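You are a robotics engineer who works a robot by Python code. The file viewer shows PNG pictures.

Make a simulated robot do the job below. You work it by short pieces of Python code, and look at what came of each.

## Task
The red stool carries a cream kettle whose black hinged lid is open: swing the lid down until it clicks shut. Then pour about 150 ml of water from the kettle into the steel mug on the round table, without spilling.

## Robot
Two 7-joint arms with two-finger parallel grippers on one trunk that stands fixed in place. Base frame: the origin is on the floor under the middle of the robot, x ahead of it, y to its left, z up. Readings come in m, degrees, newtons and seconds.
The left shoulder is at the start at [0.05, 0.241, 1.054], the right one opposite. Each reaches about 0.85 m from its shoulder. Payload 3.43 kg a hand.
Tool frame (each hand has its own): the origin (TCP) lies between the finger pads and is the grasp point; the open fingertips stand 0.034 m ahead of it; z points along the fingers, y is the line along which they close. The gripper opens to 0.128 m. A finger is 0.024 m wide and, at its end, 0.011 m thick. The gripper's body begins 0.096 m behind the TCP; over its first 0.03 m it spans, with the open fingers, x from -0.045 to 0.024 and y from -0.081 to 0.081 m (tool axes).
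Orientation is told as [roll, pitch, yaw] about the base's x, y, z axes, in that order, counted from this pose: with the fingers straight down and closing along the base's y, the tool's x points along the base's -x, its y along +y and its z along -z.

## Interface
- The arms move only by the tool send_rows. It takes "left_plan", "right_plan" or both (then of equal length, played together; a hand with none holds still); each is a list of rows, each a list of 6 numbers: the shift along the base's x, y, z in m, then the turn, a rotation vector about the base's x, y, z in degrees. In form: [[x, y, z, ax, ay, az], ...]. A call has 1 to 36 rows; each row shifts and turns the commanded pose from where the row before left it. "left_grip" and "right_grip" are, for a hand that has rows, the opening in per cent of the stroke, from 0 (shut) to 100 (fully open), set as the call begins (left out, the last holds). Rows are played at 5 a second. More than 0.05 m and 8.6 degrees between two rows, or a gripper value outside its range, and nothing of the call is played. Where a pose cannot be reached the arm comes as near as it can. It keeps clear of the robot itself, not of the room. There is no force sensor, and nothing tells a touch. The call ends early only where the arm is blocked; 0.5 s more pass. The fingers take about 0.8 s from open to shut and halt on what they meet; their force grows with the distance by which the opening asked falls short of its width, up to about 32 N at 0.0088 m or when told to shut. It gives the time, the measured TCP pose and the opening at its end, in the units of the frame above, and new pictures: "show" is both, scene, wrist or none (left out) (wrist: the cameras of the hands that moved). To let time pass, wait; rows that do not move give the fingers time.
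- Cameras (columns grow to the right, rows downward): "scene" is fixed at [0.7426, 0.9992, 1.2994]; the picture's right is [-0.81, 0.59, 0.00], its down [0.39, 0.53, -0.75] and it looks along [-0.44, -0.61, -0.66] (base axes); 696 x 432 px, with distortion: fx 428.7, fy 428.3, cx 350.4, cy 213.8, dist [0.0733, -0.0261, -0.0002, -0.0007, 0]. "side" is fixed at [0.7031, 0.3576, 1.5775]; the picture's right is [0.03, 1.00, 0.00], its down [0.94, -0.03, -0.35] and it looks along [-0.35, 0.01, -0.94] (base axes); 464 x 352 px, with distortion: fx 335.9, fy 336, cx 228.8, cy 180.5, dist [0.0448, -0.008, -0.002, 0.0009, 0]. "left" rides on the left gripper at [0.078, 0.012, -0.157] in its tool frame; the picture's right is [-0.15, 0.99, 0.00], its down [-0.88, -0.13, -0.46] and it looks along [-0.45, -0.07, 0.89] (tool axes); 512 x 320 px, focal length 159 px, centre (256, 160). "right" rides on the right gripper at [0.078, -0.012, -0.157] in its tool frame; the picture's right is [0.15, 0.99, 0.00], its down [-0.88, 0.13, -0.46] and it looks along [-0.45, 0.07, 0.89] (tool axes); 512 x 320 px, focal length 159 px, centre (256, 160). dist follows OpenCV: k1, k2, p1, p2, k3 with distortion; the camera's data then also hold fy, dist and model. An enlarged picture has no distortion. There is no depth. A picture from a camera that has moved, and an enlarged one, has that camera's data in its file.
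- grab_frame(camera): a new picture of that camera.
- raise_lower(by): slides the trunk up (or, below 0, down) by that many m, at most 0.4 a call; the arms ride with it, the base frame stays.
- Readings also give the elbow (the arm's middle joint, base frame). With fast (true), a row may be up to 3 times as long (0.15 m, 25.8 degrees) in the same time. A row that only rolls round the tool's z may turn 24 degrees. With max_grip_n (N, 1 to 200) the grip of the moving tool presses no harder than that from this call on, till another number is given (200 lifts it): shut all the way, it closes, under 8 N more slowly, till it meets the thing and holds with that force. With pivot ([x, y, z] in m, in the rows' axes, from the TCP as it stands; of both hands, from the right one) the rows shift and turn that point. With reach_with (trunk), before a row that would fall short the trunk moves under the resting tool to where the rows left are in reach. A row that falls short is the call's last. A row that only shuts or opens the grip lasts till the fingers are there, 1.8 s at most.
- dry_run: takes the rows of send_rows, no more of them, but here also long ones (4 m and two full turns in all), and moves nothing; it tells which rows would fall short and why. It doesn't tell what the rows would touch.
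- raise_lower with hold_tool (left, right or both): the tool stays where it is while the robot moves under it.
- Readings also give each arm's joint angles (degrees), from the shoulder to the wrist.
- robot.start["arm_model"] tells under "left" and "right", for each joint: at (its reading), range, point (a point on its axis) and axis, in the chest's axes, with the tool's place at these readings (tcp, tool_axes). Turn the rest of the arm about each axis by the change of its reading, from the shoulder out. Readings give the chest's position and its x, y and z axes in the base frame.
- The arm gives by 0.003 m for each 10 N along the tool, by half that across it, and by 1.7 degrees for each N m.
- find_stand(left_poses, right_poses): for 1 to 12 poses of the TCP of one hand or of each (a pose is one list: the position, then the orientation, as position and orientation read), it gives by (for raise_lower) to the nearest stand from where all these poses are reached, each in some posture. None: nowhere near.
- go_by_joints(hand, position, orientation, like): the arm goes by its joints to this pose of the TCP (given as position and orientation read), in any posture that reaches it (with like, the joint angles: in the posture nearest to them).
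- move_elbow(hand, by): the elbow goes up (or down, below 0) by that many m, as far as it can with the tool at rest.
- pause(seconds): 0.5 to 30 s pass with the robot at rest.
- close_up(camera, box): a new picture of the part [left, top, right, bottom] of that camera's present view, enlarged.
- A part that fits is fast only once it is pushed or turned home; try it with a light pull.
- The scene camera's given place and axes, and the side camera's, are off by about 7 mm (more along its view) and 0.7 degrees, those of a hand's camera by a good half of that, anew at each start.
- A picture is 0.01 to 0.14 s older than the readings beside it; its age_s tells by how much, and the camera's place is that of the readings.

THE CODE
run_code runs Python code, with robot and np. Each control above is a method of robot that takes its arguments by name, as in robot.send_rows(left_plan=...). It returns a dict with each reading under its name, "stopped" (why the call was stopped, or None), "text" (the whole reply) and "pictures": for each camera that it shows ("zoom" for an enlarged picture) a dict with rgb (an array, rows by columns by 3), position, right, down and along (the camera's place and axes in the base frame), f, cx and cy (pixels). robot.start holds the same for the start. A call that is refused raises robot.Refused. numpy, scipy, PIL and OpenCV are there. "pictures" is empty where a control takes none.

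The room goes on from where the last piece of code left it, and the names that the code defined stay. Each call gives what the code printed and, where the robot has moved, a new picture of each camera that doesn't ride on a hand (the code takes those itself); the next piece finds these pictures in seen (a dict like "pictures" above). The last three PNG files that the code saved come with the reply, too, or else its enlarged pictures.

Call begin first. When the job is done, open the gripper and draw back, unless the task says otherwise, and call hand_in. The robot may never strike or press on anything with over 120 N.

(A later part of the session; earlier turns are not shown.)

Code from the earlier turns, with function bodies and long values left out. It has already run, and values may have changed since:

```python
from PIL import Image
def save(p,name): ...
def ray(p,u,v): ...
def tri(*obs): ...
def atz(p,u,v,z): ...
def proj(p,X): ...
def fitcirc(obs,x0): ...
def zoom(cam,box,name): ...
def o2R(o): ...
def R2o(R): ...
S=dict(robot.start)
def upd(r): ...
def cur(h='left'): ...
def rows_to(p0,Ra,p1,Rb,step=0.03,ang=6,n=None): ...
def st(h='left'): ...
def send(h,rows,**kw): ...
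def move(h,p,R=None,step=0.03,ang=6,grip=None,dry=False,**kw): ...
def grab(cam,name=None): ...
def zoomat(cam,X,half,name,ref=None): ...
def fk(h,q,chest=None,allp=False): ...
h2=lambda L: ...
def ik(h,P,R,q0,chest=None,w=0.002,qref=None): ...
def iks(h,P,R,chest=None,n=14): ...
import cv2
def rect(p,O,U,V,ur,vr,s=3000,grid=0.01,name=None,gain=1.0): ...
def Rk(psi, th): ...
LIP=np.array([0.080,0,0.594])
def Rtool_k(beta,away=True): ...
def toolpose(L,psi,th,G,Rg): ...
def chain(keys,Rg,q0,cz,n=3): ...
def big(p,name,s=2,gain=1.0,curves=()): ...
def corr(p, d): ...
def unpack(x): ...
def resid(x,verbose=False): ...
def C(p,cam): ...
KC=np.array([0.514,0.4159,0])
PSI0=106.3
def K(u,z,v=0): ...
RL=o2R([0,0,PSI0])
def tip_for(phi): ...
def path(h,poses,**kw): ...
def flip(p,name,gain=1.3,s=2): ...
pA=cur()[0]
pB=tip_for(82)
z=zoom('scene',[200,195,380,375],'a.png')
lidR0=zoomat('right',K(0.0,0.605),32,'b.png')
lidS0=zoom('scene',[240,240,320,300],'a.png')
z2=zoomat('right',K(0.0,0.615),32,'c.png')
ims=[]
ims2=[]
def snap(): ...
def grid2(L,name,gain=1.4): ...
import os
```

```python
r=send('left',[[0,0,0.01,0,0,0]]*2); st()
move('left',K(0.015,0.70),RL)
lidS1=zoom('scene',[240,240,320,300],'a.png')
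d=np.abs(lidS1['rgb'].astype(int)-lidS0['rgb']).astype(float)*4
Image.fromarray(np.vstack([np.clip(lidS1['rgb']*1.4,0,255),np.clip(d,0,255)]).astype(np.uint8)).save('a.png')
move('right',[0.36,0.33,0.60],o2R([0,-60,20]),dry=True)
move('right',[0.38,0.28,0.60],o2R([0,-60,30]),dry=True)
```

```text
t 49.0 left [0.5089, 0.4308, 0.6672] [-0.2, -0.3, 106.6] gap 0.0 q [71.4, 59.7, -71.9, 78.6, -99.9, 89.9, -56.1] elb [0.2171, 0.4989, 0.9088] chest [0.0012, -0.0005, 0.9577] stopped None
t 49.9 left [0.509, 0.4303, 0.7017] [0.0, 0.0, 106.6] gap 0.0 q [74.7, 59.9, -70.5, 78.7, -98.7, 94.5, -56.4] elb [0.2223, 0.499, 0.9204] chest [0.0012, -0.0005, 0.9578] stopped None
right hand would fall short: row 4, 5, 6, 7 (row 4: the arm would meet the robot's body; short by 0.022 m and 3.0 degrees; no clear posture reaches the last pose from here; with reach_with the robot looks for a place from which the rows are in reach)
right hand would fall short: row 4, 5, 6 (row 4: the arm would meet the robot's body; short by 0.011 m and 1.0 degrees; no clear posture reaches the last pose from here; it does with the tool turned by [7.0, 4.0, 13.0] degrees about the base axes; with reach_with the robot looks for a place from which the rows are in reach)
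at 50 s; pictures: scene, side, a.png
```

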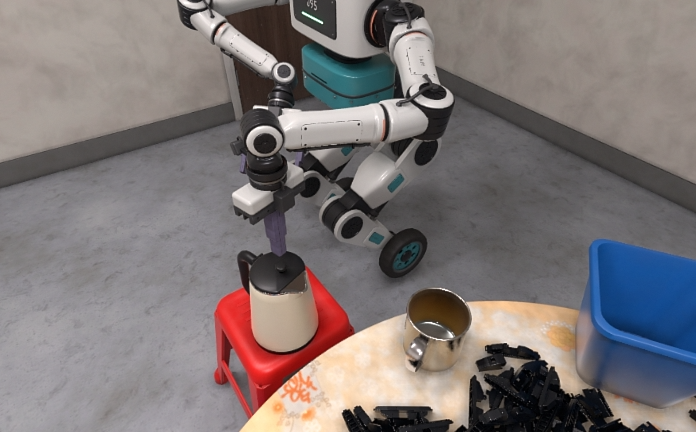

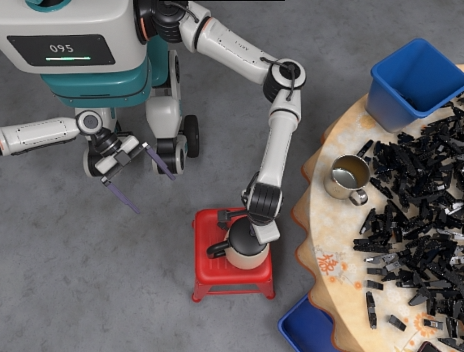

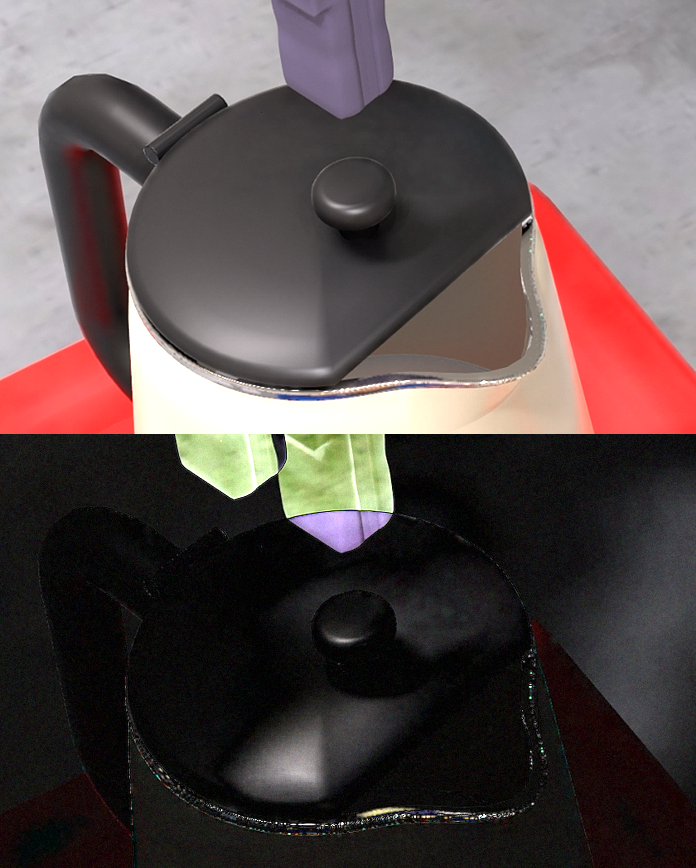

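```python
move('right',[0.40,0.21,0.60],o2R([0,-64,42]))
lidR1=zoomat('right',K(0.0,0.60),40,'b.png'); flip(lidR1,'b.png',1.8); print(lidR1['position'])
```

```text
t 50.5 right [0.376, 0.1395, 0.653] [-0.3, -51.5, 45.2] gap 0.1278 q [95.1, -2.6, -125.2, 117.1, -163.9, 60.7, -68.7] elb [0.3605, -0.2095, 0.97] chest [-0.001, 0.001, 0.9529] stopped None
[0.2628 0.0093 0.6892]
at 51 s; pictures: scene, side, b.png
```

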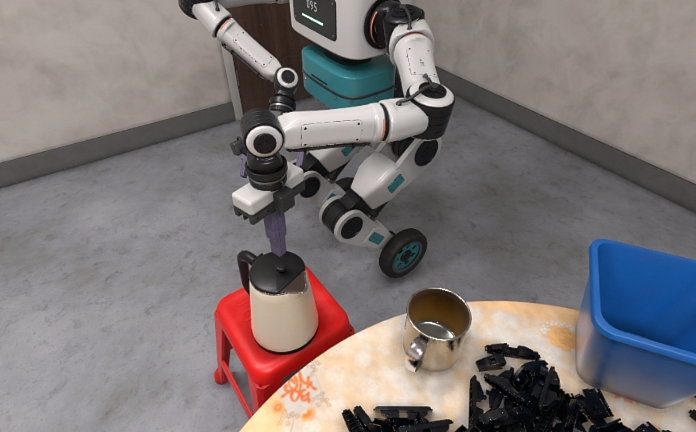

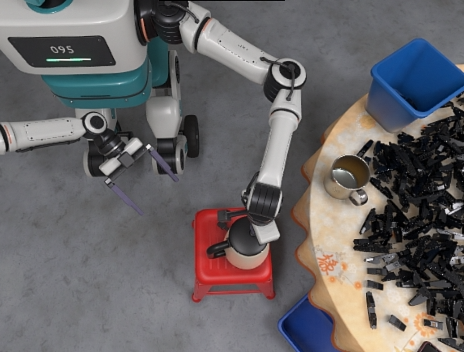

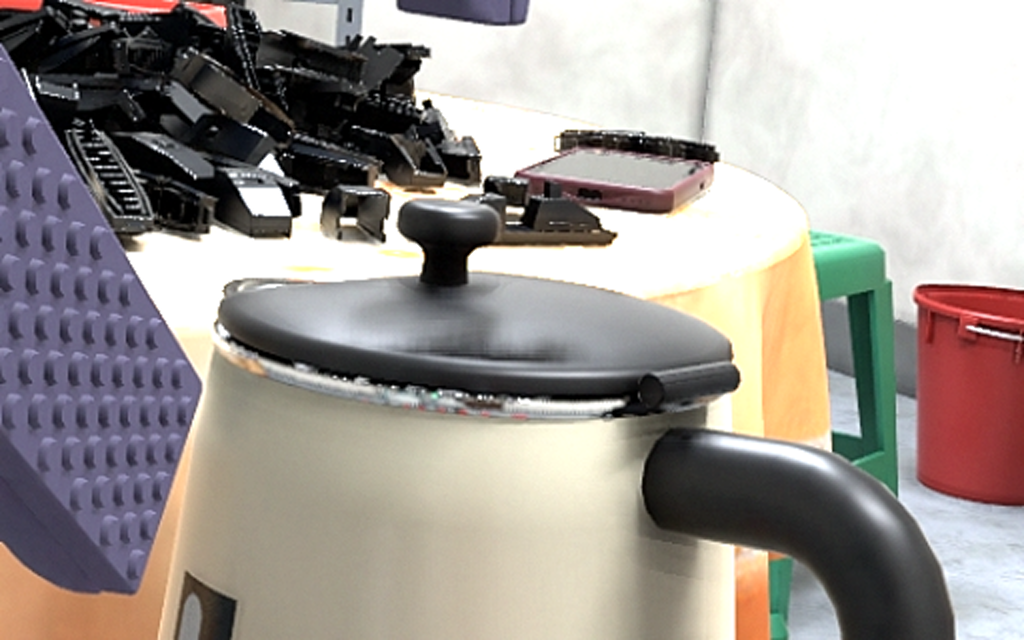

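```python
r=send('left',[[0,0,0,0,0,0]]*3,left_grip=30); 
move('left',K(0.014,0.6145+0.034),RL,step=0.015)
r=send('left',[[0,0,0,0,0,0]]*10,left_grip=0,max_grip_n=1); st()
ims=[];ims2=[]; snap()
r=send('left',[[0,0,0.0012,0,0,0]]*4); st(); snap()
r=send('left',[[0,0,0.0012,0,0,0]]*3); st(); snap()
r=send('left',[[0,0,0,0,0,0]]*6,left_grip=30); st(); snap()
os.remove('x.png'); grid2(ims,'a.png'); grid2(ims2,'b.png')
```

```text
t 53.0 left [0.5113, 0.4291, 0.6466] [0.0, 0.1, 105.9] gap 0.0381 q [71.1, 59.0, -74.3, 76.8, -99.2, 87.2, -57.3] elb [0.2154, 0.4962, 0.8992] chest [-0.001, 0.0009, 0.9527] stopped None
t 59.9 left [0.5109, 0.4292, 0.6468] [0.1, 0.1, 106.0] gap 0.0263 q [71.1, 59.0, -74.3, 76.9, -99.1, 87.3, -57.3] elb [0.2154, 0.4962, 0.8992] chest [-0.0011, 0.001, 0.9527] stopped None
t 63.4 left [0.511, 0.4285, 0.6522] [0.1, 0.5, 105.9] gap 0.0231 q [71.4, 59.3, -73.9, 77.1, -98.8, 87.6, -57.5] elb [0.2144, 0.4963, 0.9049] chest [-0.001, 0.001, 0.9527] stopped None
t 64.6 left [0.511, 0.4296, 0.6563] [0.0, 0.6, 105.9] gap 0.0235 q [71.8, 59.3, -73.8, 77.0, -98.6, 88.0, -57.6] elb [0.2157, 0.5011, 0.9056] chest [-0.001, 0.001, 0.9527] stopped None
t 66.2 left [0.511, 0.4296, 0.6563] [0.0, 0.6, 105.9] gap 0.0387 q [71.8, 59.3, -73.8, 77.0, -98.6, 88.1, -57.6] elb [0.2157, 0.5011, 0.9056] chest [-0.001, 0.001, 0.9527] stopped None
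at 66 s; pictures: scene, side, a.png, b.png
```

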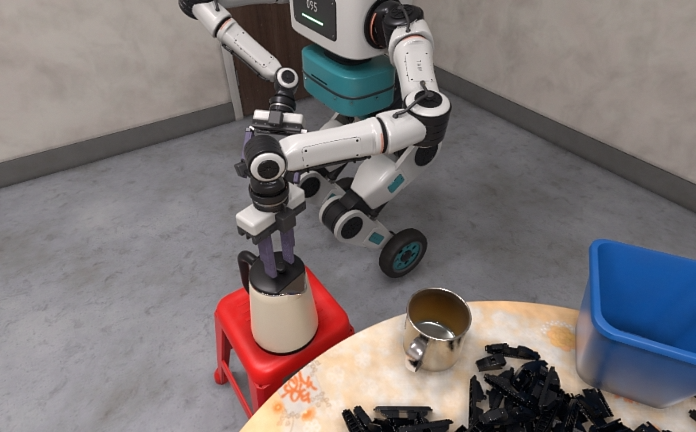

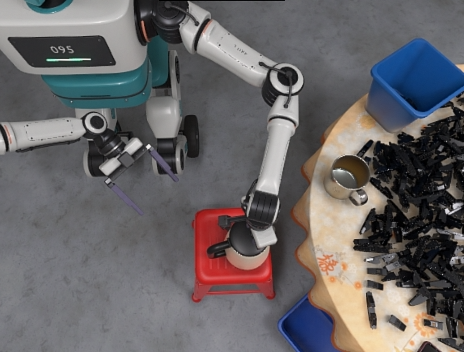

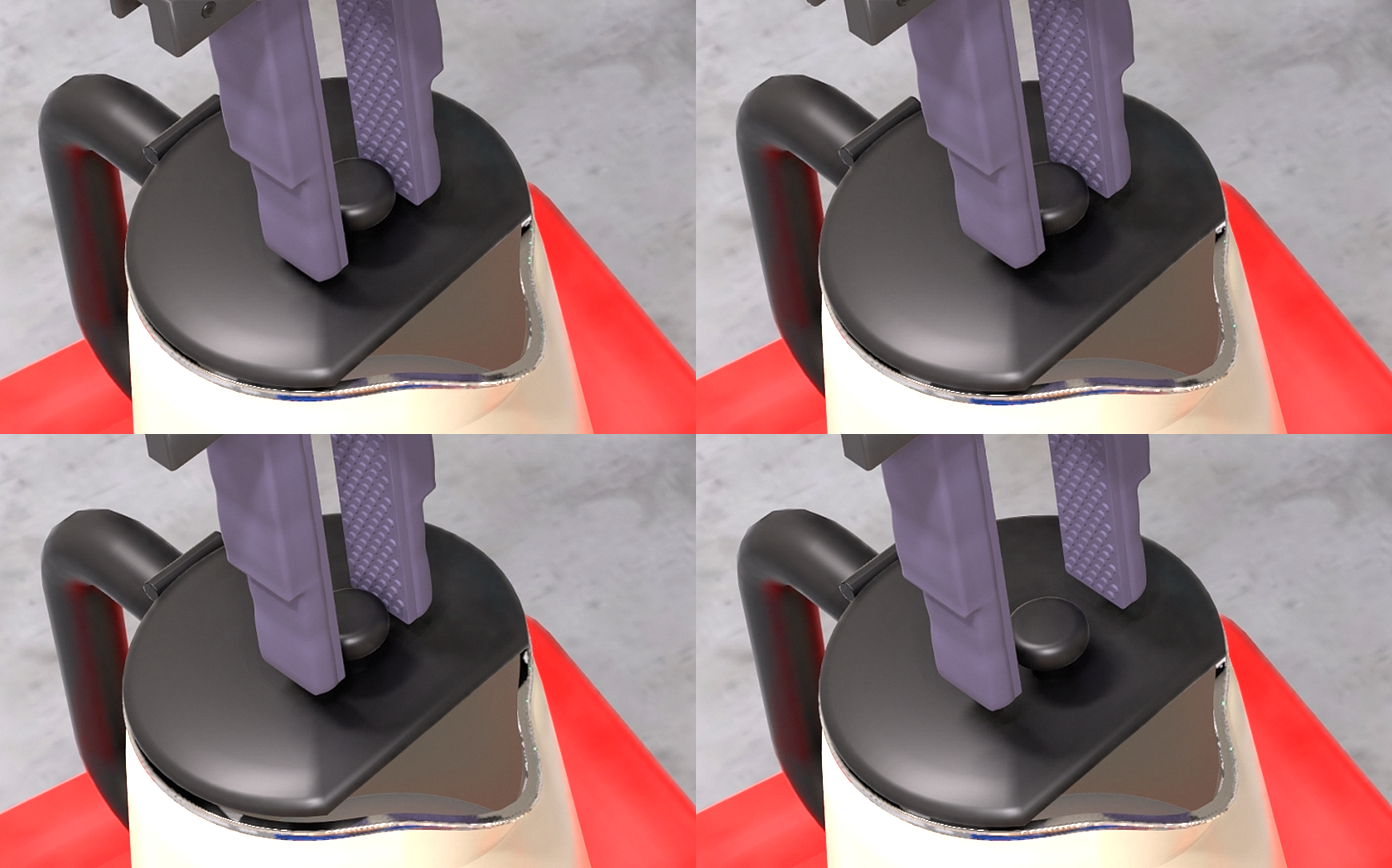

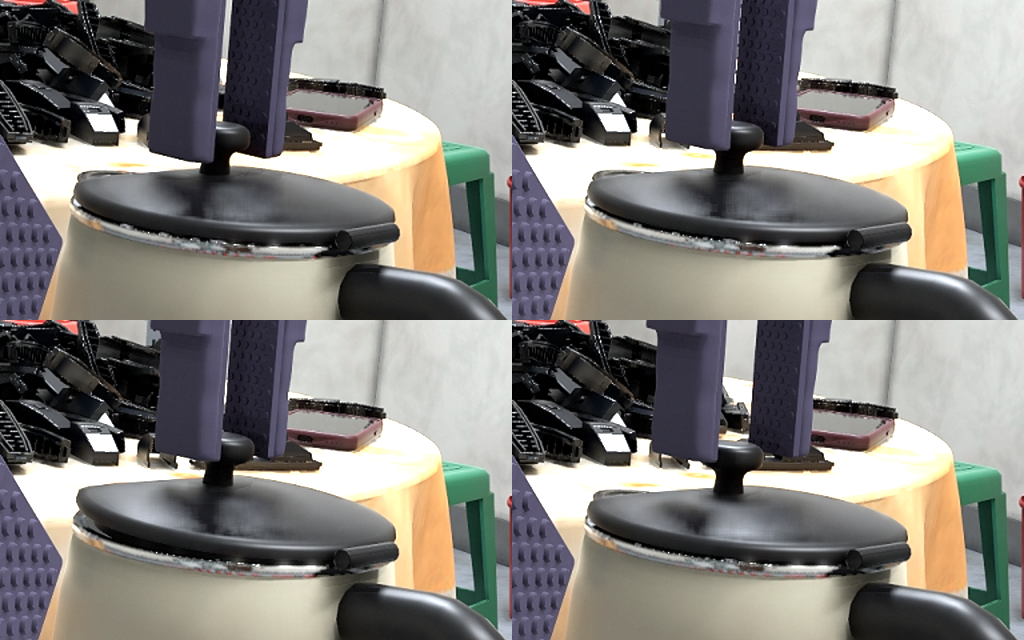

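```python
move('left',K(0.014,0.645+0.034),RL,step=0.015)
r=send('left',[[0,0,0,0,0,0]]*6,left_grip=0,max_grip_n=200); st()
A0=zoom('scene',[250,250,320,300],'x.png'); B0=zoomat('right',K(0.0,0.60),36,'x.png')
move('left',K(0.016,0.630+0.034),RL,step=0.008)
zc=S['left_position'][2]
for i in range(4):
    r=send('left',[[0,0,-0.002,0,0,0]]*2); print(S['left_position'],round(zc-0.004*(i+1),4))
A1=zoom('scene',[250,250,320,300],'x.png')
r=send('left',[[0,0,0.008,0,0,0]]*4); st()
A2=zoom('scene',[250,250,320,300],'x.png'); B2=zoomat('right',K(0.0,0.60),36,'x.png')
os.remove('x.png')
df=lambda a,b:np.clip(np.abs(a['rgb'].astype(int)-b['rgb'])*4,0,255)
grid2([A0['rgb'],A2['rgb'],df(A0,A1),df(A0,A2)],'a.png'); grid2([B0['rgb'][::-1,::-1],B2['rgb'][::-1,::-1]],'b.png',1.8)
```

```text
t 67.1 left [0.5107, 0.4284, 0.6785] [-0.2, -0.2, 106.4] gap 0.0387 q [73.9, 59.8, -73.1, 78.6, -98.7, 91.2, -56.2] elb [0.2151, 0.5002, 0.9134] chest [-0.001, 0.001, 0.9527] stopped None
t 68.8 left [0.5106, 0.4286, 0.6785] [-0.1, -0.3, 106.5] gap 0.0002 q [73.9, 59.8, -73.1, 78.6, -98.7, 91.2, -56.2] elb [0.2151, 0.5002, 0.9134] chest [-0.001, 0.001, 0.9527] stopped None
t 69.6 left [0.5086, 0.4324, 0.6646] [-0.1, -0.3, 106.5] gap 0.0002 q [72.5, 59.8, -73.5, 78.0, -99.0, 89.4, -56.7] elb [0.2168, 0.5022, 0.9061] chest [-0.001, 0.001, 0.9527] stopped None
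[0.5091, 0.4323, 0.6598] 0.6606
[0.5091, 0.4322, 0.6597] 0.6566
[0.5091, 0.4323, 0.6596] 0.6526
[0.5091, 0.4323, 0.6596] 0.6486
t 73.3 left [0.5101, 0.4315, 0.6799] [-0.2, -0.2, 106.3] gap 0.0002 q [73.9, 60.0, -72.7, 78.5, -98.8, 91.5, -56.5] elb [0.2162, 0.4989, 0.9117] chest [0.0002, 0.0009, 0.9539] stopped None
at 73 s; pictures: scene, side, a.png, b.png
```

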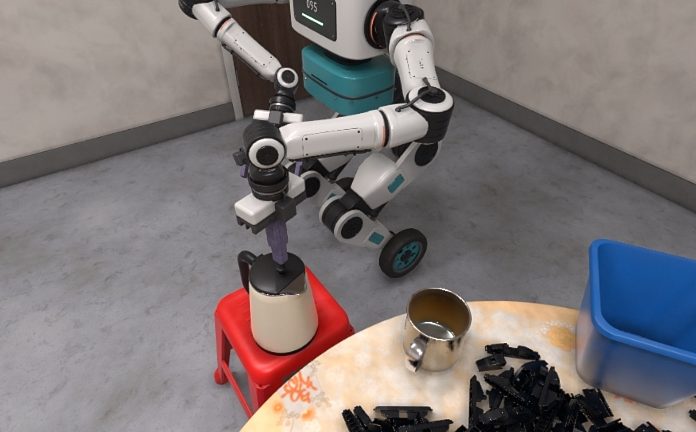

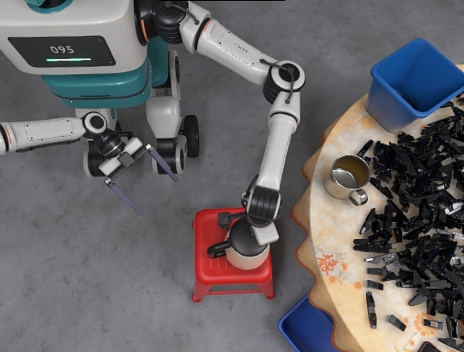

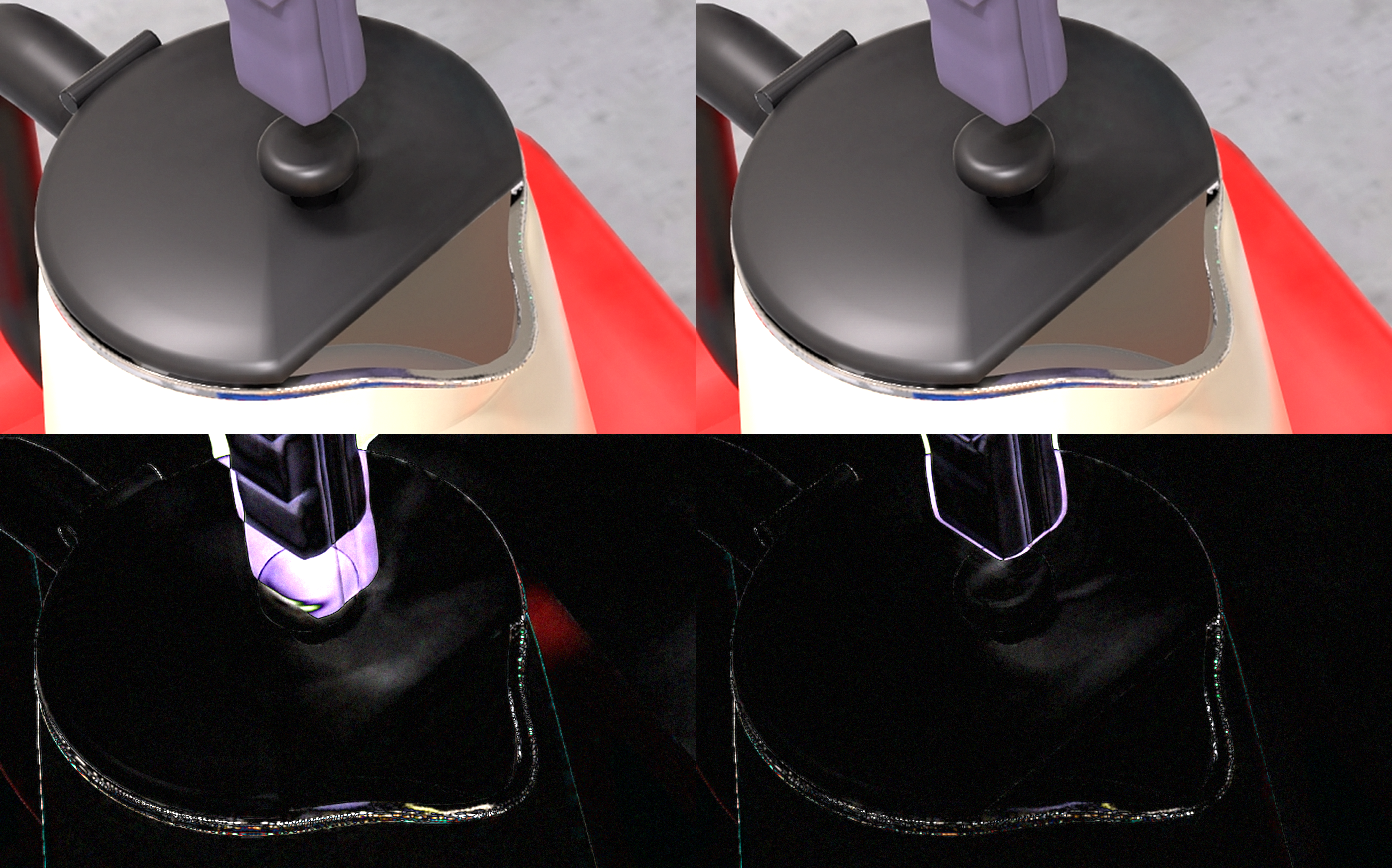

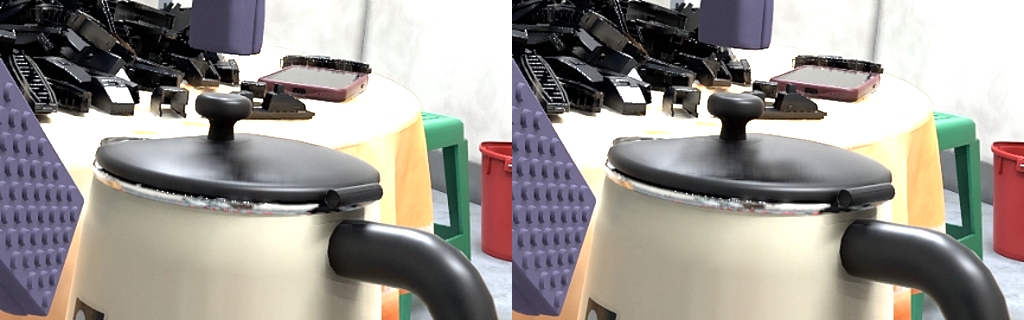

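```python
Rg=Rtool_k(-3,True); RG=Rk(PSI0,0)@Rg
move('left',K(0.0,0.70),RL)
move('left',K(-0.1185,0.66,-0.001),RG,grip=45)
pl=grab('left'); zh=zoomat('left',K(-0.11,0.55),70,'a.png',pl)
line=np.array([K(u,z) for u,z in [(-0.065,0.5875),(-0.08,0.589),(-0.095,0.591),(-0.11,0.588),(-0.125,0.578),(-0.133,0.56),(-0.135,0.53),(-0.137,0.5),(-0.138,0.47),(-0.062,0.599),(0.014,0.626)]])
big(C(zh,'left'),'a.png',2,1.4,[(line,(255,255,0))])
```

```text
t 74.0 left [0.5135, 0.4173, 0.7008] [0.1, 0.1, 106.4] gap 0.0002 q [76.1, 58.4, -72.0, 78.8, -98.2, 94.6, -54.6] elb [0.2241, 0.4955, 0.9137] chest [0.0003, 0.001, 0.9539] stopped None
t 75.5 left [0.5466, 0.3008, 0.6583] [0.1, 2.6, 106.2] gap 0.0577 q [73.1, 44.7, -73.4, 76.8, -100.8, 89.8, -43.6] elb [0.2742, 0.4468, 0.8891] chest [0.0002, 0.0009, 0.954] stopped None
at 76 s; pictures: scene, side, a.png
```

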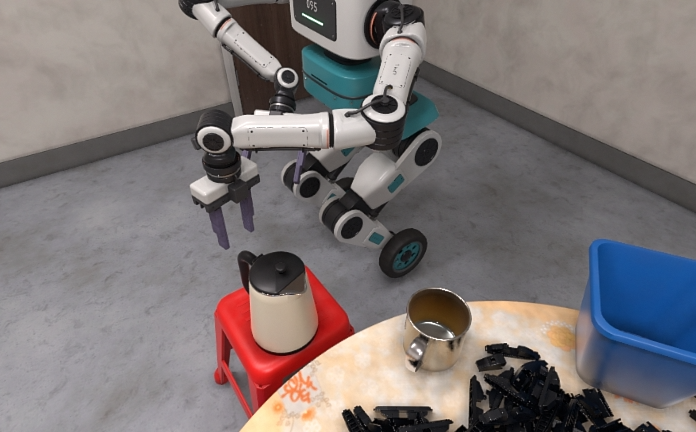

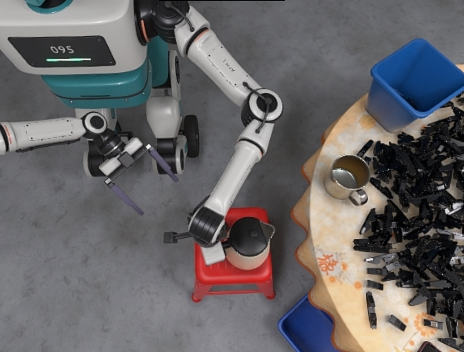

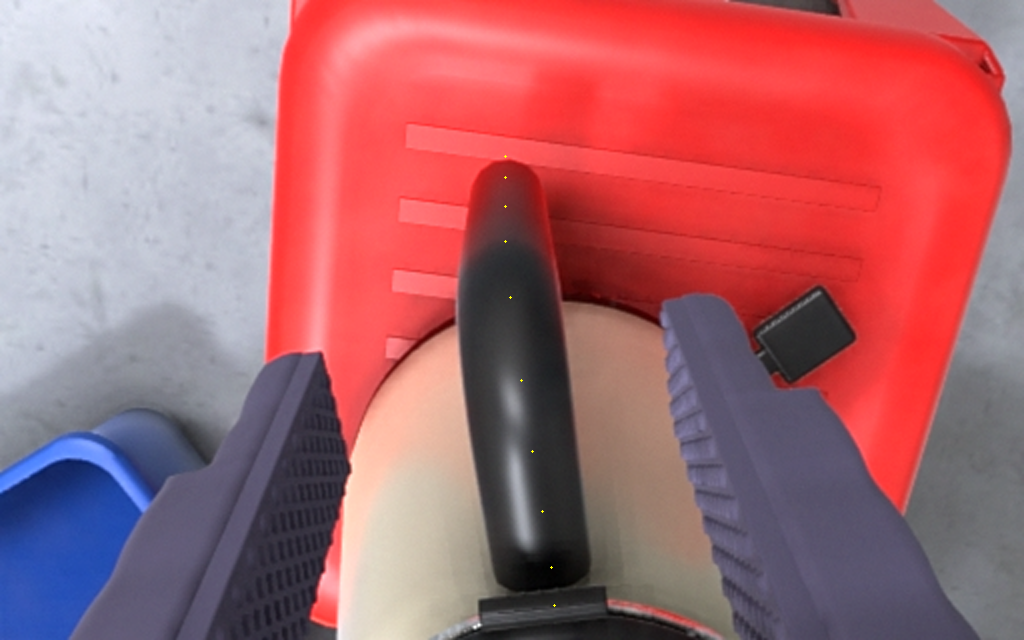

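```python
move('left',K(-0.1225,0.55,-0.0005),RG,step=0.02)
move('left',K(-0.125,0.506,-0.0005),RG,step=0.012)
z=zoomat('right',K(-0.08,0.53),65,'b.png'); flip(z,'b.png',1.6)
z=zoom('scene',[190,215,350,365],'a.png')
pl=grab('left','c.png')
```

```text
t 77.2 left [0.5504, 0.2993, 0.5515] [-0.1, 3.0, 106.1] gap 0.0577 q [63.8, 40.4, -76.2, 68.2, -104.8, 77.2, -47.3] elb [0.2767, 0.4284, 0.8474] chest [0.0001, 0.0009, 0.954] stopped None
t 78.5 left [0.5489, 0.2956, 0.5064] [0.4, 3.5, 106.3] gap 0.0577 q [60.3, 36.9, -77.0, 61.7, -105.4, 72.3, -50.0] elb [0.2774, 0.4113, 0.83] chest [0.0002, 0.0009, 0.954] stopped None
at 78 s; pictures: scene, side, b.png, a.png, c.png
```

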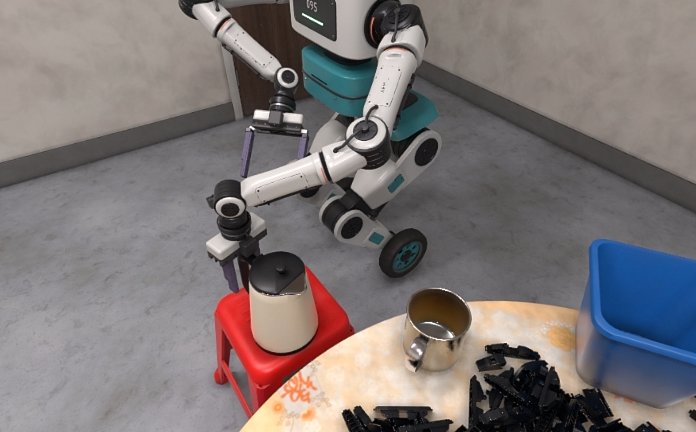

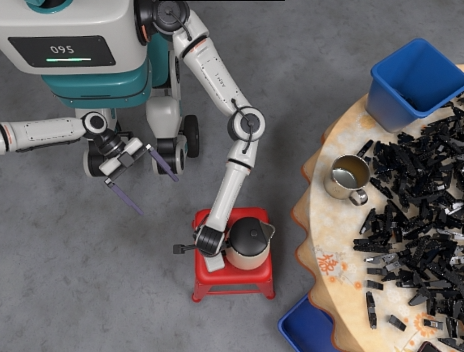

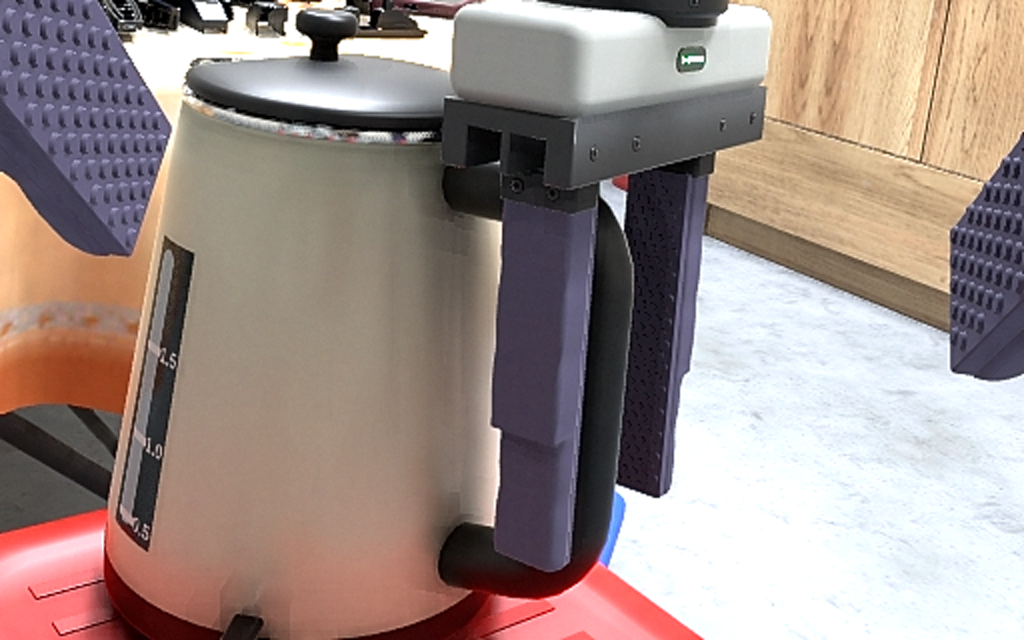

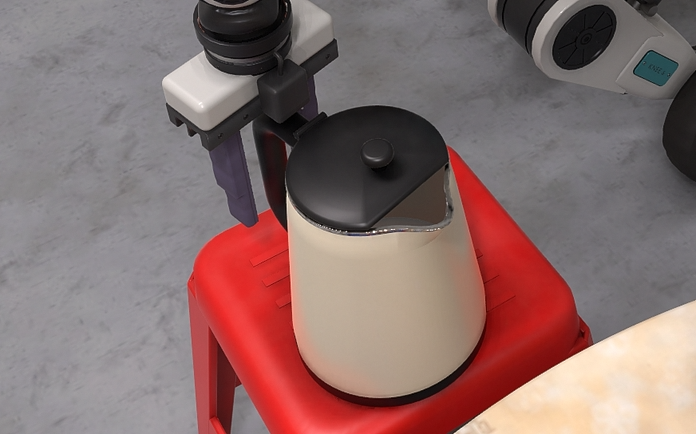

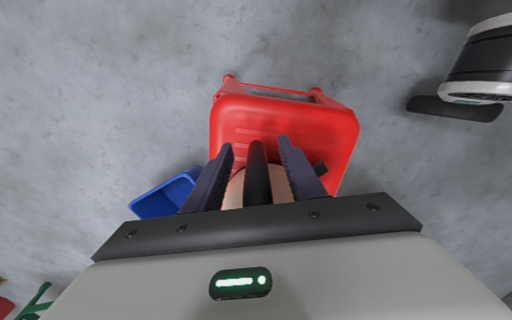

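```python
move('left',K(-0.125,0.503,-0.0005),RG,step=0.012)
r=send('left',[[0,0,0,0,0,0]]*4,left_grip=24)
r=send('left',[[0,0,0,0,0,0]]*8,left_grip=0,max_grip_n=200); st()
Pg,Rgm=cur(); 
gS0=zoom('scene',[190,215,350,365],'x.png'); gR0=zoomat('right',K(-0.06,0.51),80,'x.png'); gL0=zoom('left',[206,130,306,210],'x.png'); gD0=zoom('side',[170,200,290,290],'x.png')
r=send('left',[[0,0,0.003,0,0,0]]*10); st()
gS1=zoom('scene',[190,215,350,365],'x.png'); gR1=zoomat('right',K(-0.06,0.51),80,'x.png'); gL1=zoom('left',[206,130,306,210],'x.png')
os.remove('x.png')
grid2([gS0['rgb'],gS1['rgb']],'a.png',1.2); grid2([gR0['rgb'][::-1,::-1],gR1['rgb'][::-1,::-1],gL0['rgb'],gL1['rgb']],'b.png',1.6)
```

```text
t 79.0 left [0.5505, 0.2969, 0.5023] [-0.1, 3.1, 106.2] gap 0.0577 q [60.2, 36.8, -77.2, 61.5, -106.0, 71.8, -49.8] elb [0.2798, 0.408, 0.8257] chest [0.0002, 0.0009, 0.954] stopped None
t 82.6 left [0.5506, 0.2968, 0.5023] [-0.1, 3.1, 106.2] gap 0.0239 q [60.2, 36.7, -77.2, 61.4, -106.0, 71.9, -49.9] elb [0.2798, 0.408, 0.8257] chest [0.0002, 0.0009, 0.954] stopped None
t 85.2 left [0.5496, 0.2961, 0.5317] [-0.2, 3.2, 106.2] gap 0.0239 q [62.3, 39.2, -76.6, 66.2, -105.4, 75.0, -47.9] elb [0.2736, 0.4213, 0.8415] chest [0.0011, 0.0013, 0.9527] stopped None
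at 85 s; pictures: scene, side, a.png, b.png
```

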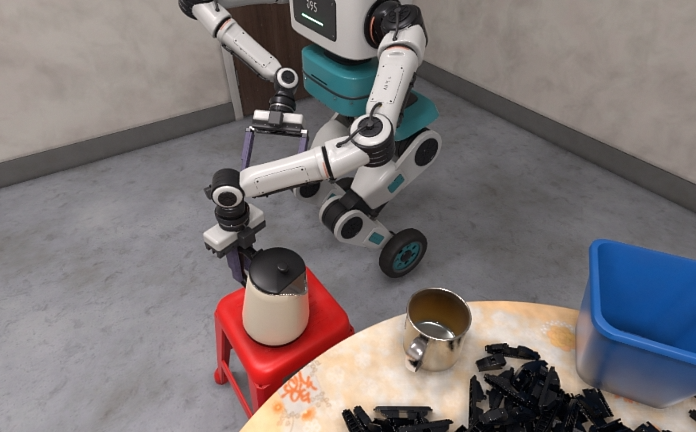

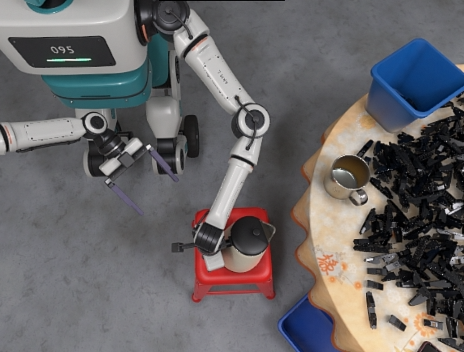

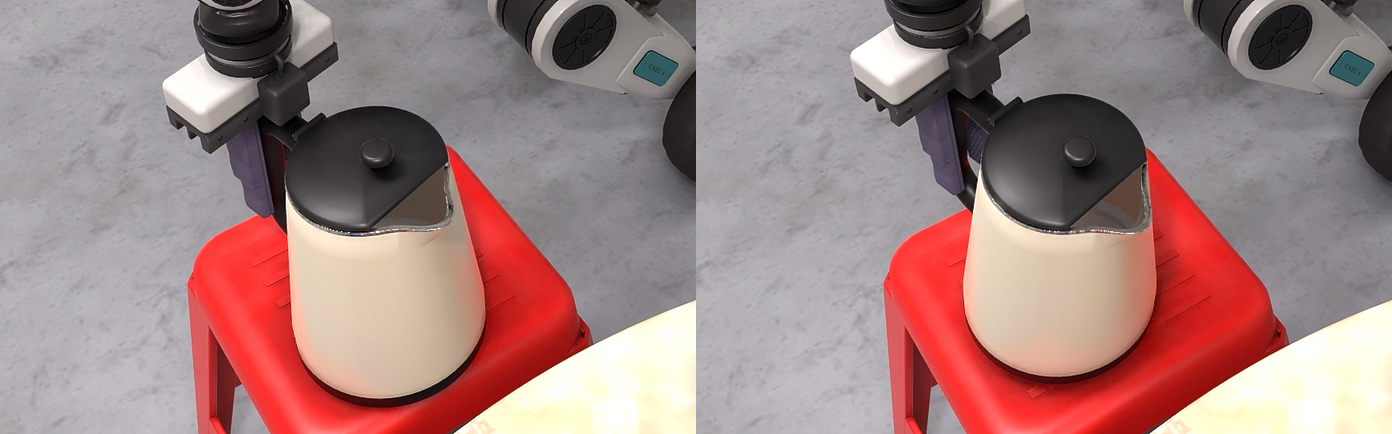

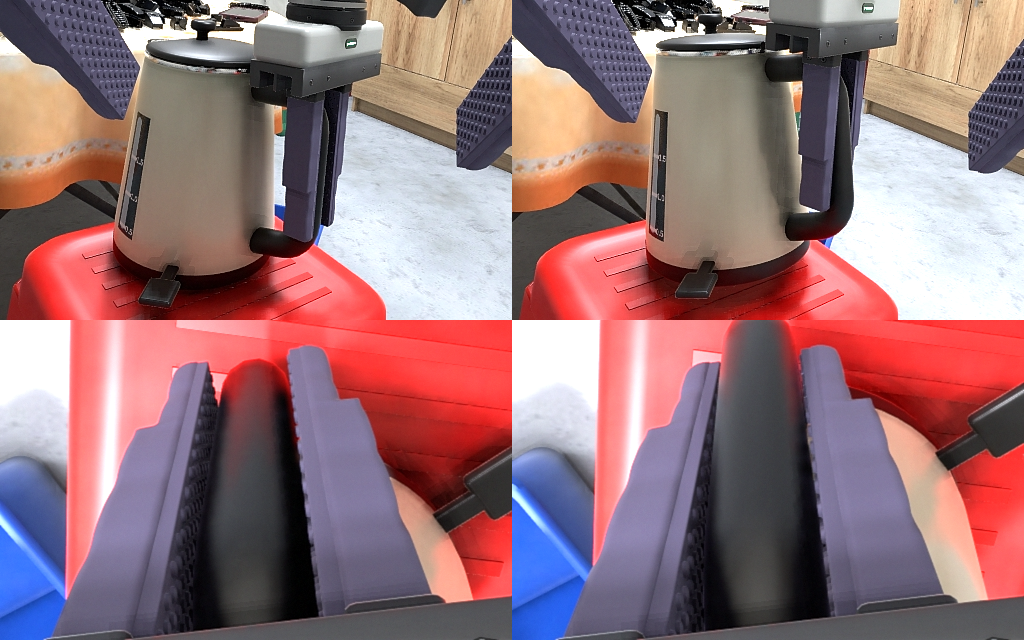

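```python
r=send('left',[[0,0,-0.003,0,0,0]]*10); st()
gS2=zoom('scene',[190,215,350,365],'x.png'); gR2=zoomat('right',K(-0.06,0.51),80,'x.png')
r=send('left',[[0,0,0,0,0,0]]*6,left_grip=45); st()
gS3=zoom('scene',[190,215,350,365],'x.png'); gR3=zoomat('right',K(-0.06,0.51),80,'x.png')
os.remove('x.png')
grid2([gS0['rgb'],gS2['rgb'],gS3['rgb'],df(gS0,gS3)],'a.png',1.2); grid2([gR0['rgb'][::-1,::-1],gR2['rgb'][::-1,::-1],gR3['rgb'][::-1,::-1]],'b.png',1.6)
```

```text
t 87.5 left [0.5504, 0.2942, 0.5028] [0.0, 1.6, 106.0] gap 0.024 q [60.7, 35.8, -77.9, 61.1, -106.9, 72.8, -48.9] elb [0.2795, 0.407, 0.8296] chest [0.0007, 0.0009, 0.9527] stopped None
t 89.3 left [0.551, 0.2963, 0.5021] [-0.3, 2.7, 106.1] gap 0.0579 q [60.3, 36.5, -77.4, 61.4, -106.4, 71.9, -49.6] elb [0.278, 0.4076, 0.8286] chest [0.0007, -0.0005, 0.9528] stopped None
at 89 s; pictures: scene, side, a.png, b.png
```

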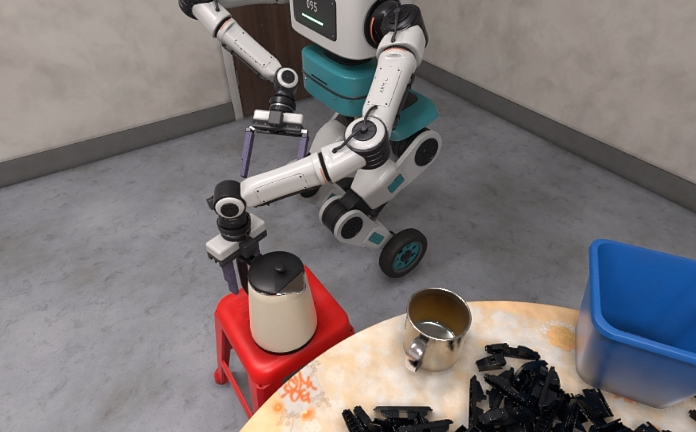

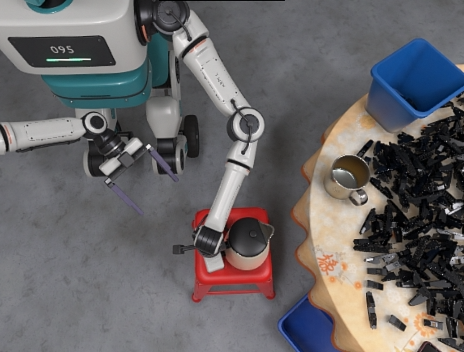

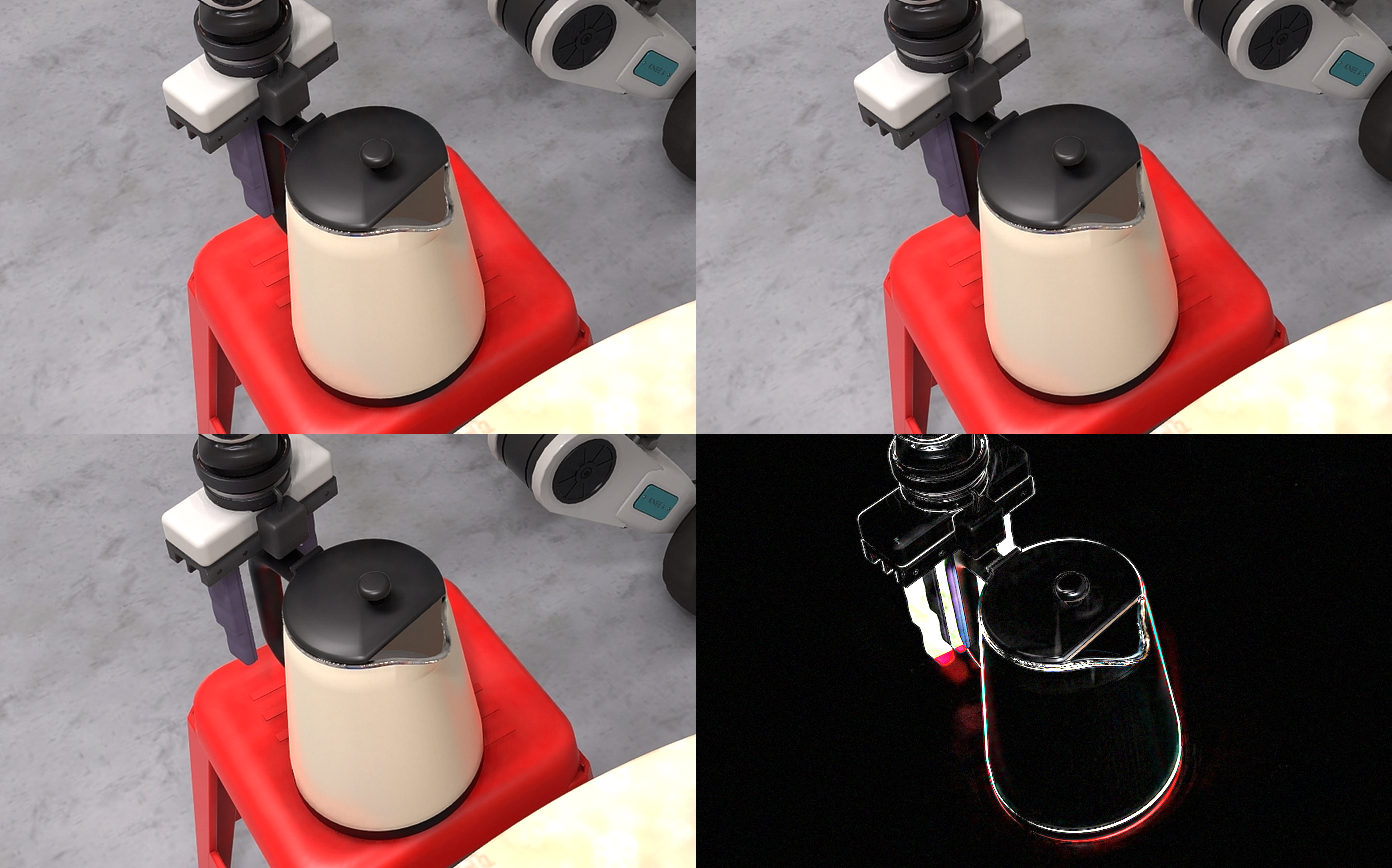

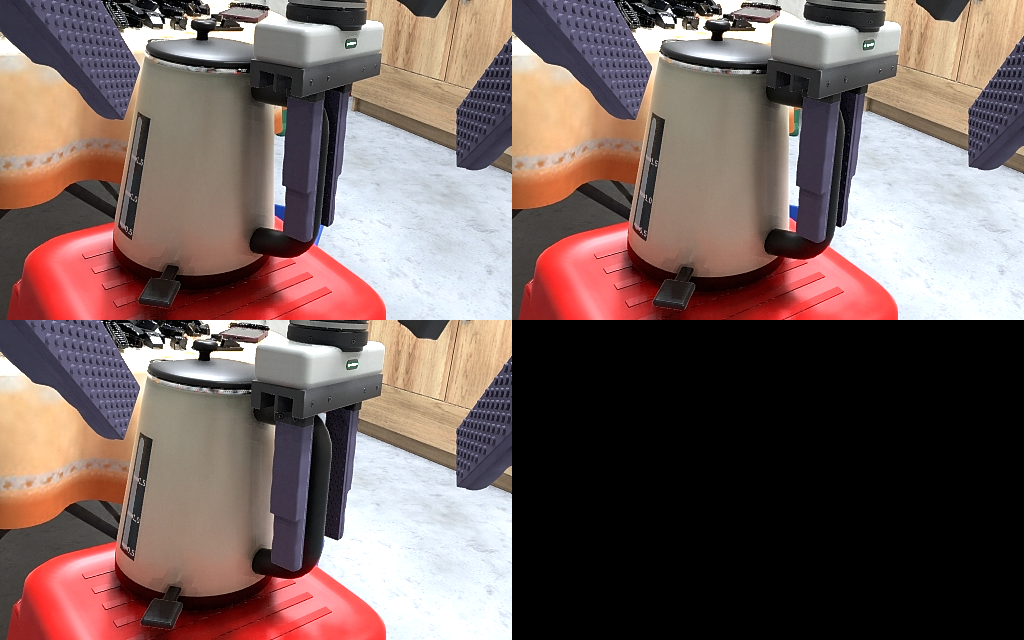

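```python
move('left',K(-0.118,0.67,-0.0005),RG,step=0.02)
def Rx_k(tau,lean=3):
    t=np.radians(tau); l=np.radians(lean); b=np.array([np.sin(l),0,np.cos(l)]); y=np.array([np.cos(l),0,-np.sin(l)])
    z=-np.cos(t)*np.array([0,1,0])-np.sin(t)*b
    return np.c_[np.cross(y,z),y,z]
Rg=Rx_k(55); G=np.array([-0.1238,0,0.527])-0.003*Rg[:,2]
MUG=np.array([0.3529,0.7196,0.6685]); L0=KC+Rk(PSI0,0)@LIP
cz=0.953
P,R=toolpose(L0,PSI0,0,G,Rg); print(P.round(3),R2o(R).round(1))
o=iks('left',P,R,[0,0,cz],n=10)
for q0 in (o[0][1],S['left_joint angles']):
  for psi in (107,125):
    u=np.array([np.cos(np.radians(psi)),np.sin(np.radians(psi)),0]); Lp=MUG-0.02*u+[0,0,0.03]
    keys=[[*L0,PSI0,0],[*L0,PSI0,0],[*(L0+[0,0,0.1]),PSI0,10],[0.42,0.55,0.78,psi,35],[*(Lp+[0,-0.03,0.08]),psi,50],[*Lp,psi,68],[*Lp,psi,80]]
    print(' psi',psi); chain(keys,Rg,q0,cz)
```

```text
t 91.6 left [0.5481, 0.3034, 0.6727] [-0.1, 2.9, 106.7] gap 0.0579 q [73.9, 45.3, -72.5, 77.6, -100.2, 91.0, -43.1] elb [0.2722, 0.4482, 0.8931] chest [0.0008, -0.0005, 0.9528] stopped None
[0.547 0.297 0.529] [ -3.7 -34.9  18.4]
46 [ 35.  47. -59.  98.  23. -64.  70.] elbow [0.19 0.46 0.78]
46 [ 38.  48. -63.  98.  24. -63.  72.] elbow [0.19 0.46 0.79]
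46 [ 19.  35. -32.  98.  15. -69.  51.] elbow [0.15 0.41 0.71]
45 [ 18.  34. -30.  98.  14. -70.  50.] elbow [0.15 0.4  0.71]
44 [ 15.  29. -24.  98.  11. -71.  44.] elbow [0.14 0.38 0.69]
43 [ 13.  26. -20.  98.   9. -72.  40.] elbow [0.13 0.37 0.68]
 psi 107
   [  0.49   0.49   0.59 106.3    0.  ] [ 28.  44. -48.  98.  20. -66.  63.] 0.0 0.0 elb [0.17 0.44 0.75]
   [  0.49   0.49   0.69 106.3   10.  ] [ 31.  49. -33. 112.  36. -77.  60.] 0.0 0.0 elb [0.17 0.47 0.78]
   [  0.42   0.55   0.78 107.    35.  ] [  7.  63.  19. 123.  78. -76.  56.] 0.0 0.0 elb [0.09 0.52 0.82]
   [  0.36   0.67   0.78 107.    50.  ] [  4.  53.  53. 103.  94. -98.  34.] 0.0 0.0 elb [0.07 0.5  0.78]
   [  0.36   0.7    0.7  107.    68.  ] [  10.   48.   60.   80.   97. -104.   23.] 0.0 0.0 elb [0.09 0.48 0.76]
   [  0.36   0.7    0.7  107.    80.  ] [  17.   51.   63.   67.   99. -109.   25.] 0.0 0.0 elb [0.11 0.49 0.78]
 psi 125
   [  0.49   0.49   0.59 106.3    0.  ] [ 28.  44. -48.  98.  20. -66.  63.] 0.0 0.0 elb [0.17 0.44 0.75]
   [  0.49   0.49   0.69 106.3   10.  ] [ 31.  49. -33. 112.  36. -77.  60.] 0.0 0.0 elb [0.17 0.47 0.78]
   [  0.42   0.55   0.78 125.    35.  ] [ 26.  60.  -1. 118.  58. -80.  73.] 0.0 0.0 elb [0.14 0.51 0.82]
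   [  0.36   0.67   0.78 125.    50.  ] [ 10.  51.  45. 106.  75. -89.  47.] 0.0 0.0 elb [0.1  0.49 0.78]
   [  0.36   0.7    0.7  125.    68.  ] [ 11.  42.  59.  91.  83. -90.  33.] 0.0 0.0 elb [0.1  0.46 0.74]
   [  0.36   0.7    0.7  125.    80.  ] [ 16.  42.  65.  83.  88. -94.  33.] 0.0 0.0 elb [0.12 0.46 0.75]
 psi 107
   [  0.49   0.49   0.59 106.3    0.  ] [  65.   51. -100.   98. -151.   55.  -89.] 0.0 0.0 elb [0.24 0.47 0.86]
   [  0.49   0.49   0.69 106.3   10.  ] [  71.   63.  -86.  112. -135.   59.  -98.] 0.0 0.0 elb [0.2  0.51 0.9 ]
   [  0.42   0.55   0.78 107.    35.  ] [  70.   96.  -62.  123.  -88.   46. -121.] 0.0 0.0 elb [0.04 0.55 0.97]
   [  0.36   0.67   0.78 107.    50.  ] [  80.  114.  -74.  103.  -38.   54. -169.] 0.0 0.0 elb [-0.05  0.53  0.98]
   [  0.36   0.7    0.7  107.    68.  ] [ 142.  116. -118.   80.  -46.   76. -170.] 0.0 0.0 elb [-0.02  0.53  0.85]
   [  0.36   0.7    0.7  107.    80.  ] [ 149.  114. -122.   67.  -37.   84. -170.] 0.0 0.0 elb [0.   0.53 0.85]
 psi 125
   [  0.49   0.49   0.59 106.3    0.  ] [  65.   51. -100.   98. -151.   55.  -89.] 0.0 0.0 elb [0.24 0.47 0.86]
   [  0.49   0.49   0.69 106.3   10.  ] [  71.   63.  -86.  112. -135.   59.  -98.] 0.0 0.0 elb [0.2  0.51 0.9 ]
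   [  0.42   0.55   0.78 125.    35.  ] [  71.   84.  -62.  118. -112.   55.  -93.] 0.0 0.0 elb [0.1  0.55 0.95]
   [  0.36   0.67   0.78 125.    50.  ] [  73.  110.  -68.  106.  -59.   37. -141.] 0.0 0.0 elb [-0.03  0.54  0.98]
   [  0.36   0.7    0.7  125.    68.  ] [ 109.  113. -105.   91.  -33.   44. -170.] 0.0 0.0 elb [-0.05  0.53  0.91]
   [  0.36   0.7    0.7  125.    80.  ] [ 125.  116. -112.   83.  -29.   53. -170.] 0.0 0.0 elb [-0.04  0.53  0.88]
at 92 s; pictures: scene, side
```

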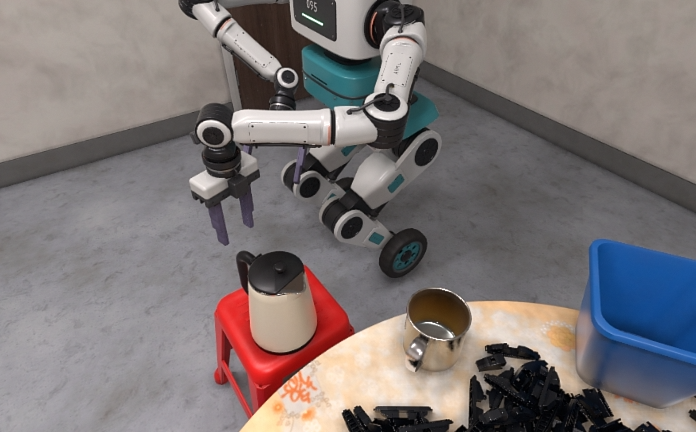

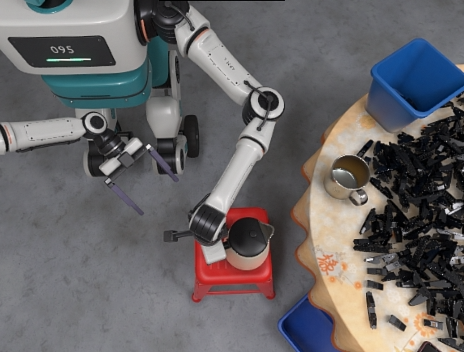

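```python
move('right',[0.44,-0.02,0.70],o2R([0,-50,65]))
move('left',[0.52,0.34,0.86],RG)
RX=Rk(PSI0,0)@Rg
q,e,a=ik('left',np.array([0.52,0.34,0.85]),RX,[45,60,-40,110,45,-90,60]); print(q,e,a)
r=upd(robot.go_by_joints(hand='left',position=[0.52,0.34,0.85],orientation=list(map(float,R2o(RX))),like=list(map(float,q)))); st()
```

```text
t 92.1 right [0.3779, 0.1322, 0.6522] [-0.3, -51.5, 45.0] gap 0.1278 q [95.4, -1.5, -125.5, 117.8, -164.3, 60.4, -68.8] elb [0.3578, -0.215, 0.9729] chest [0.0007, -0.0004, 0.9528] stopped None
t 94.0 left [0.5199, 0.3387, 0.8584] [-0.3, 3.1, 106.1] gap 0.0579 q [100.9, 50.8, -80.1, 78.4, -84.5, 107.0, -44.5] elb [0.2561, 0.469, 0.9942] chest [0.0003, 0.0009, 0.9506] stopped None
[  60.95852573   56.69649148  -34.87681329  116.21882186   56.33177546
 -103.76523227   55.31286994] 7.509521867563434e-08 1.1558224765713074e-05
t 101.1 left [0.5195, 0.3409, 0.8517] [-3.9, -35.0, 18.7] gap 0.0579 q [60.0, 56.7, -34.3, 116.4, 55.8, -103.5, 55.4] elb [0.2161, 0.4951, 0.8777] chest [-0.0005, -0.0006, 0.9539] stopped None
at 101 s; pictures: scene, side
```

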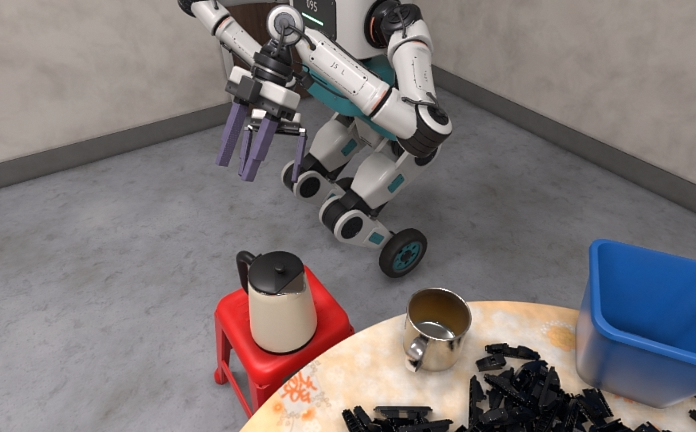

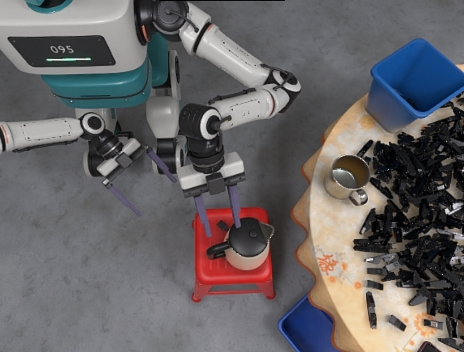

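```python
def send(h,rows,**kw):
    for i in range(0,len(rows),36):
        r=upd(robot.send_rows(**{h+'_plan':rows[i:i+36]},**kw))
        if r['stopped'] or 'short' in r['text']: print('!!!!',r['text'].split('time:')[0],[l for l in r['text'].split('\n') if 'short' in l]); r['bad']=True; break
    return r
move('right',[0.40,0.0,0.74],o2R([0,-30,35]),dry=True)
move('right',[0.40,0.0,0.74],o2R([0,-30,35]))
```

```text
every row is in reach
t 102.7 right [0.4, 0.0009, 0.7433] [0.2, -29.8, 35.4] gap 0.1278 q [125.8, 16.2, -124.7, 126.9, -109.7, 43.0, -95.5] elb [0.3011, -0.3119, 1.1223] chest [-0.0004, -0.0005, 0.9539] stopped None
at 103 s; pictures: scene, side
```

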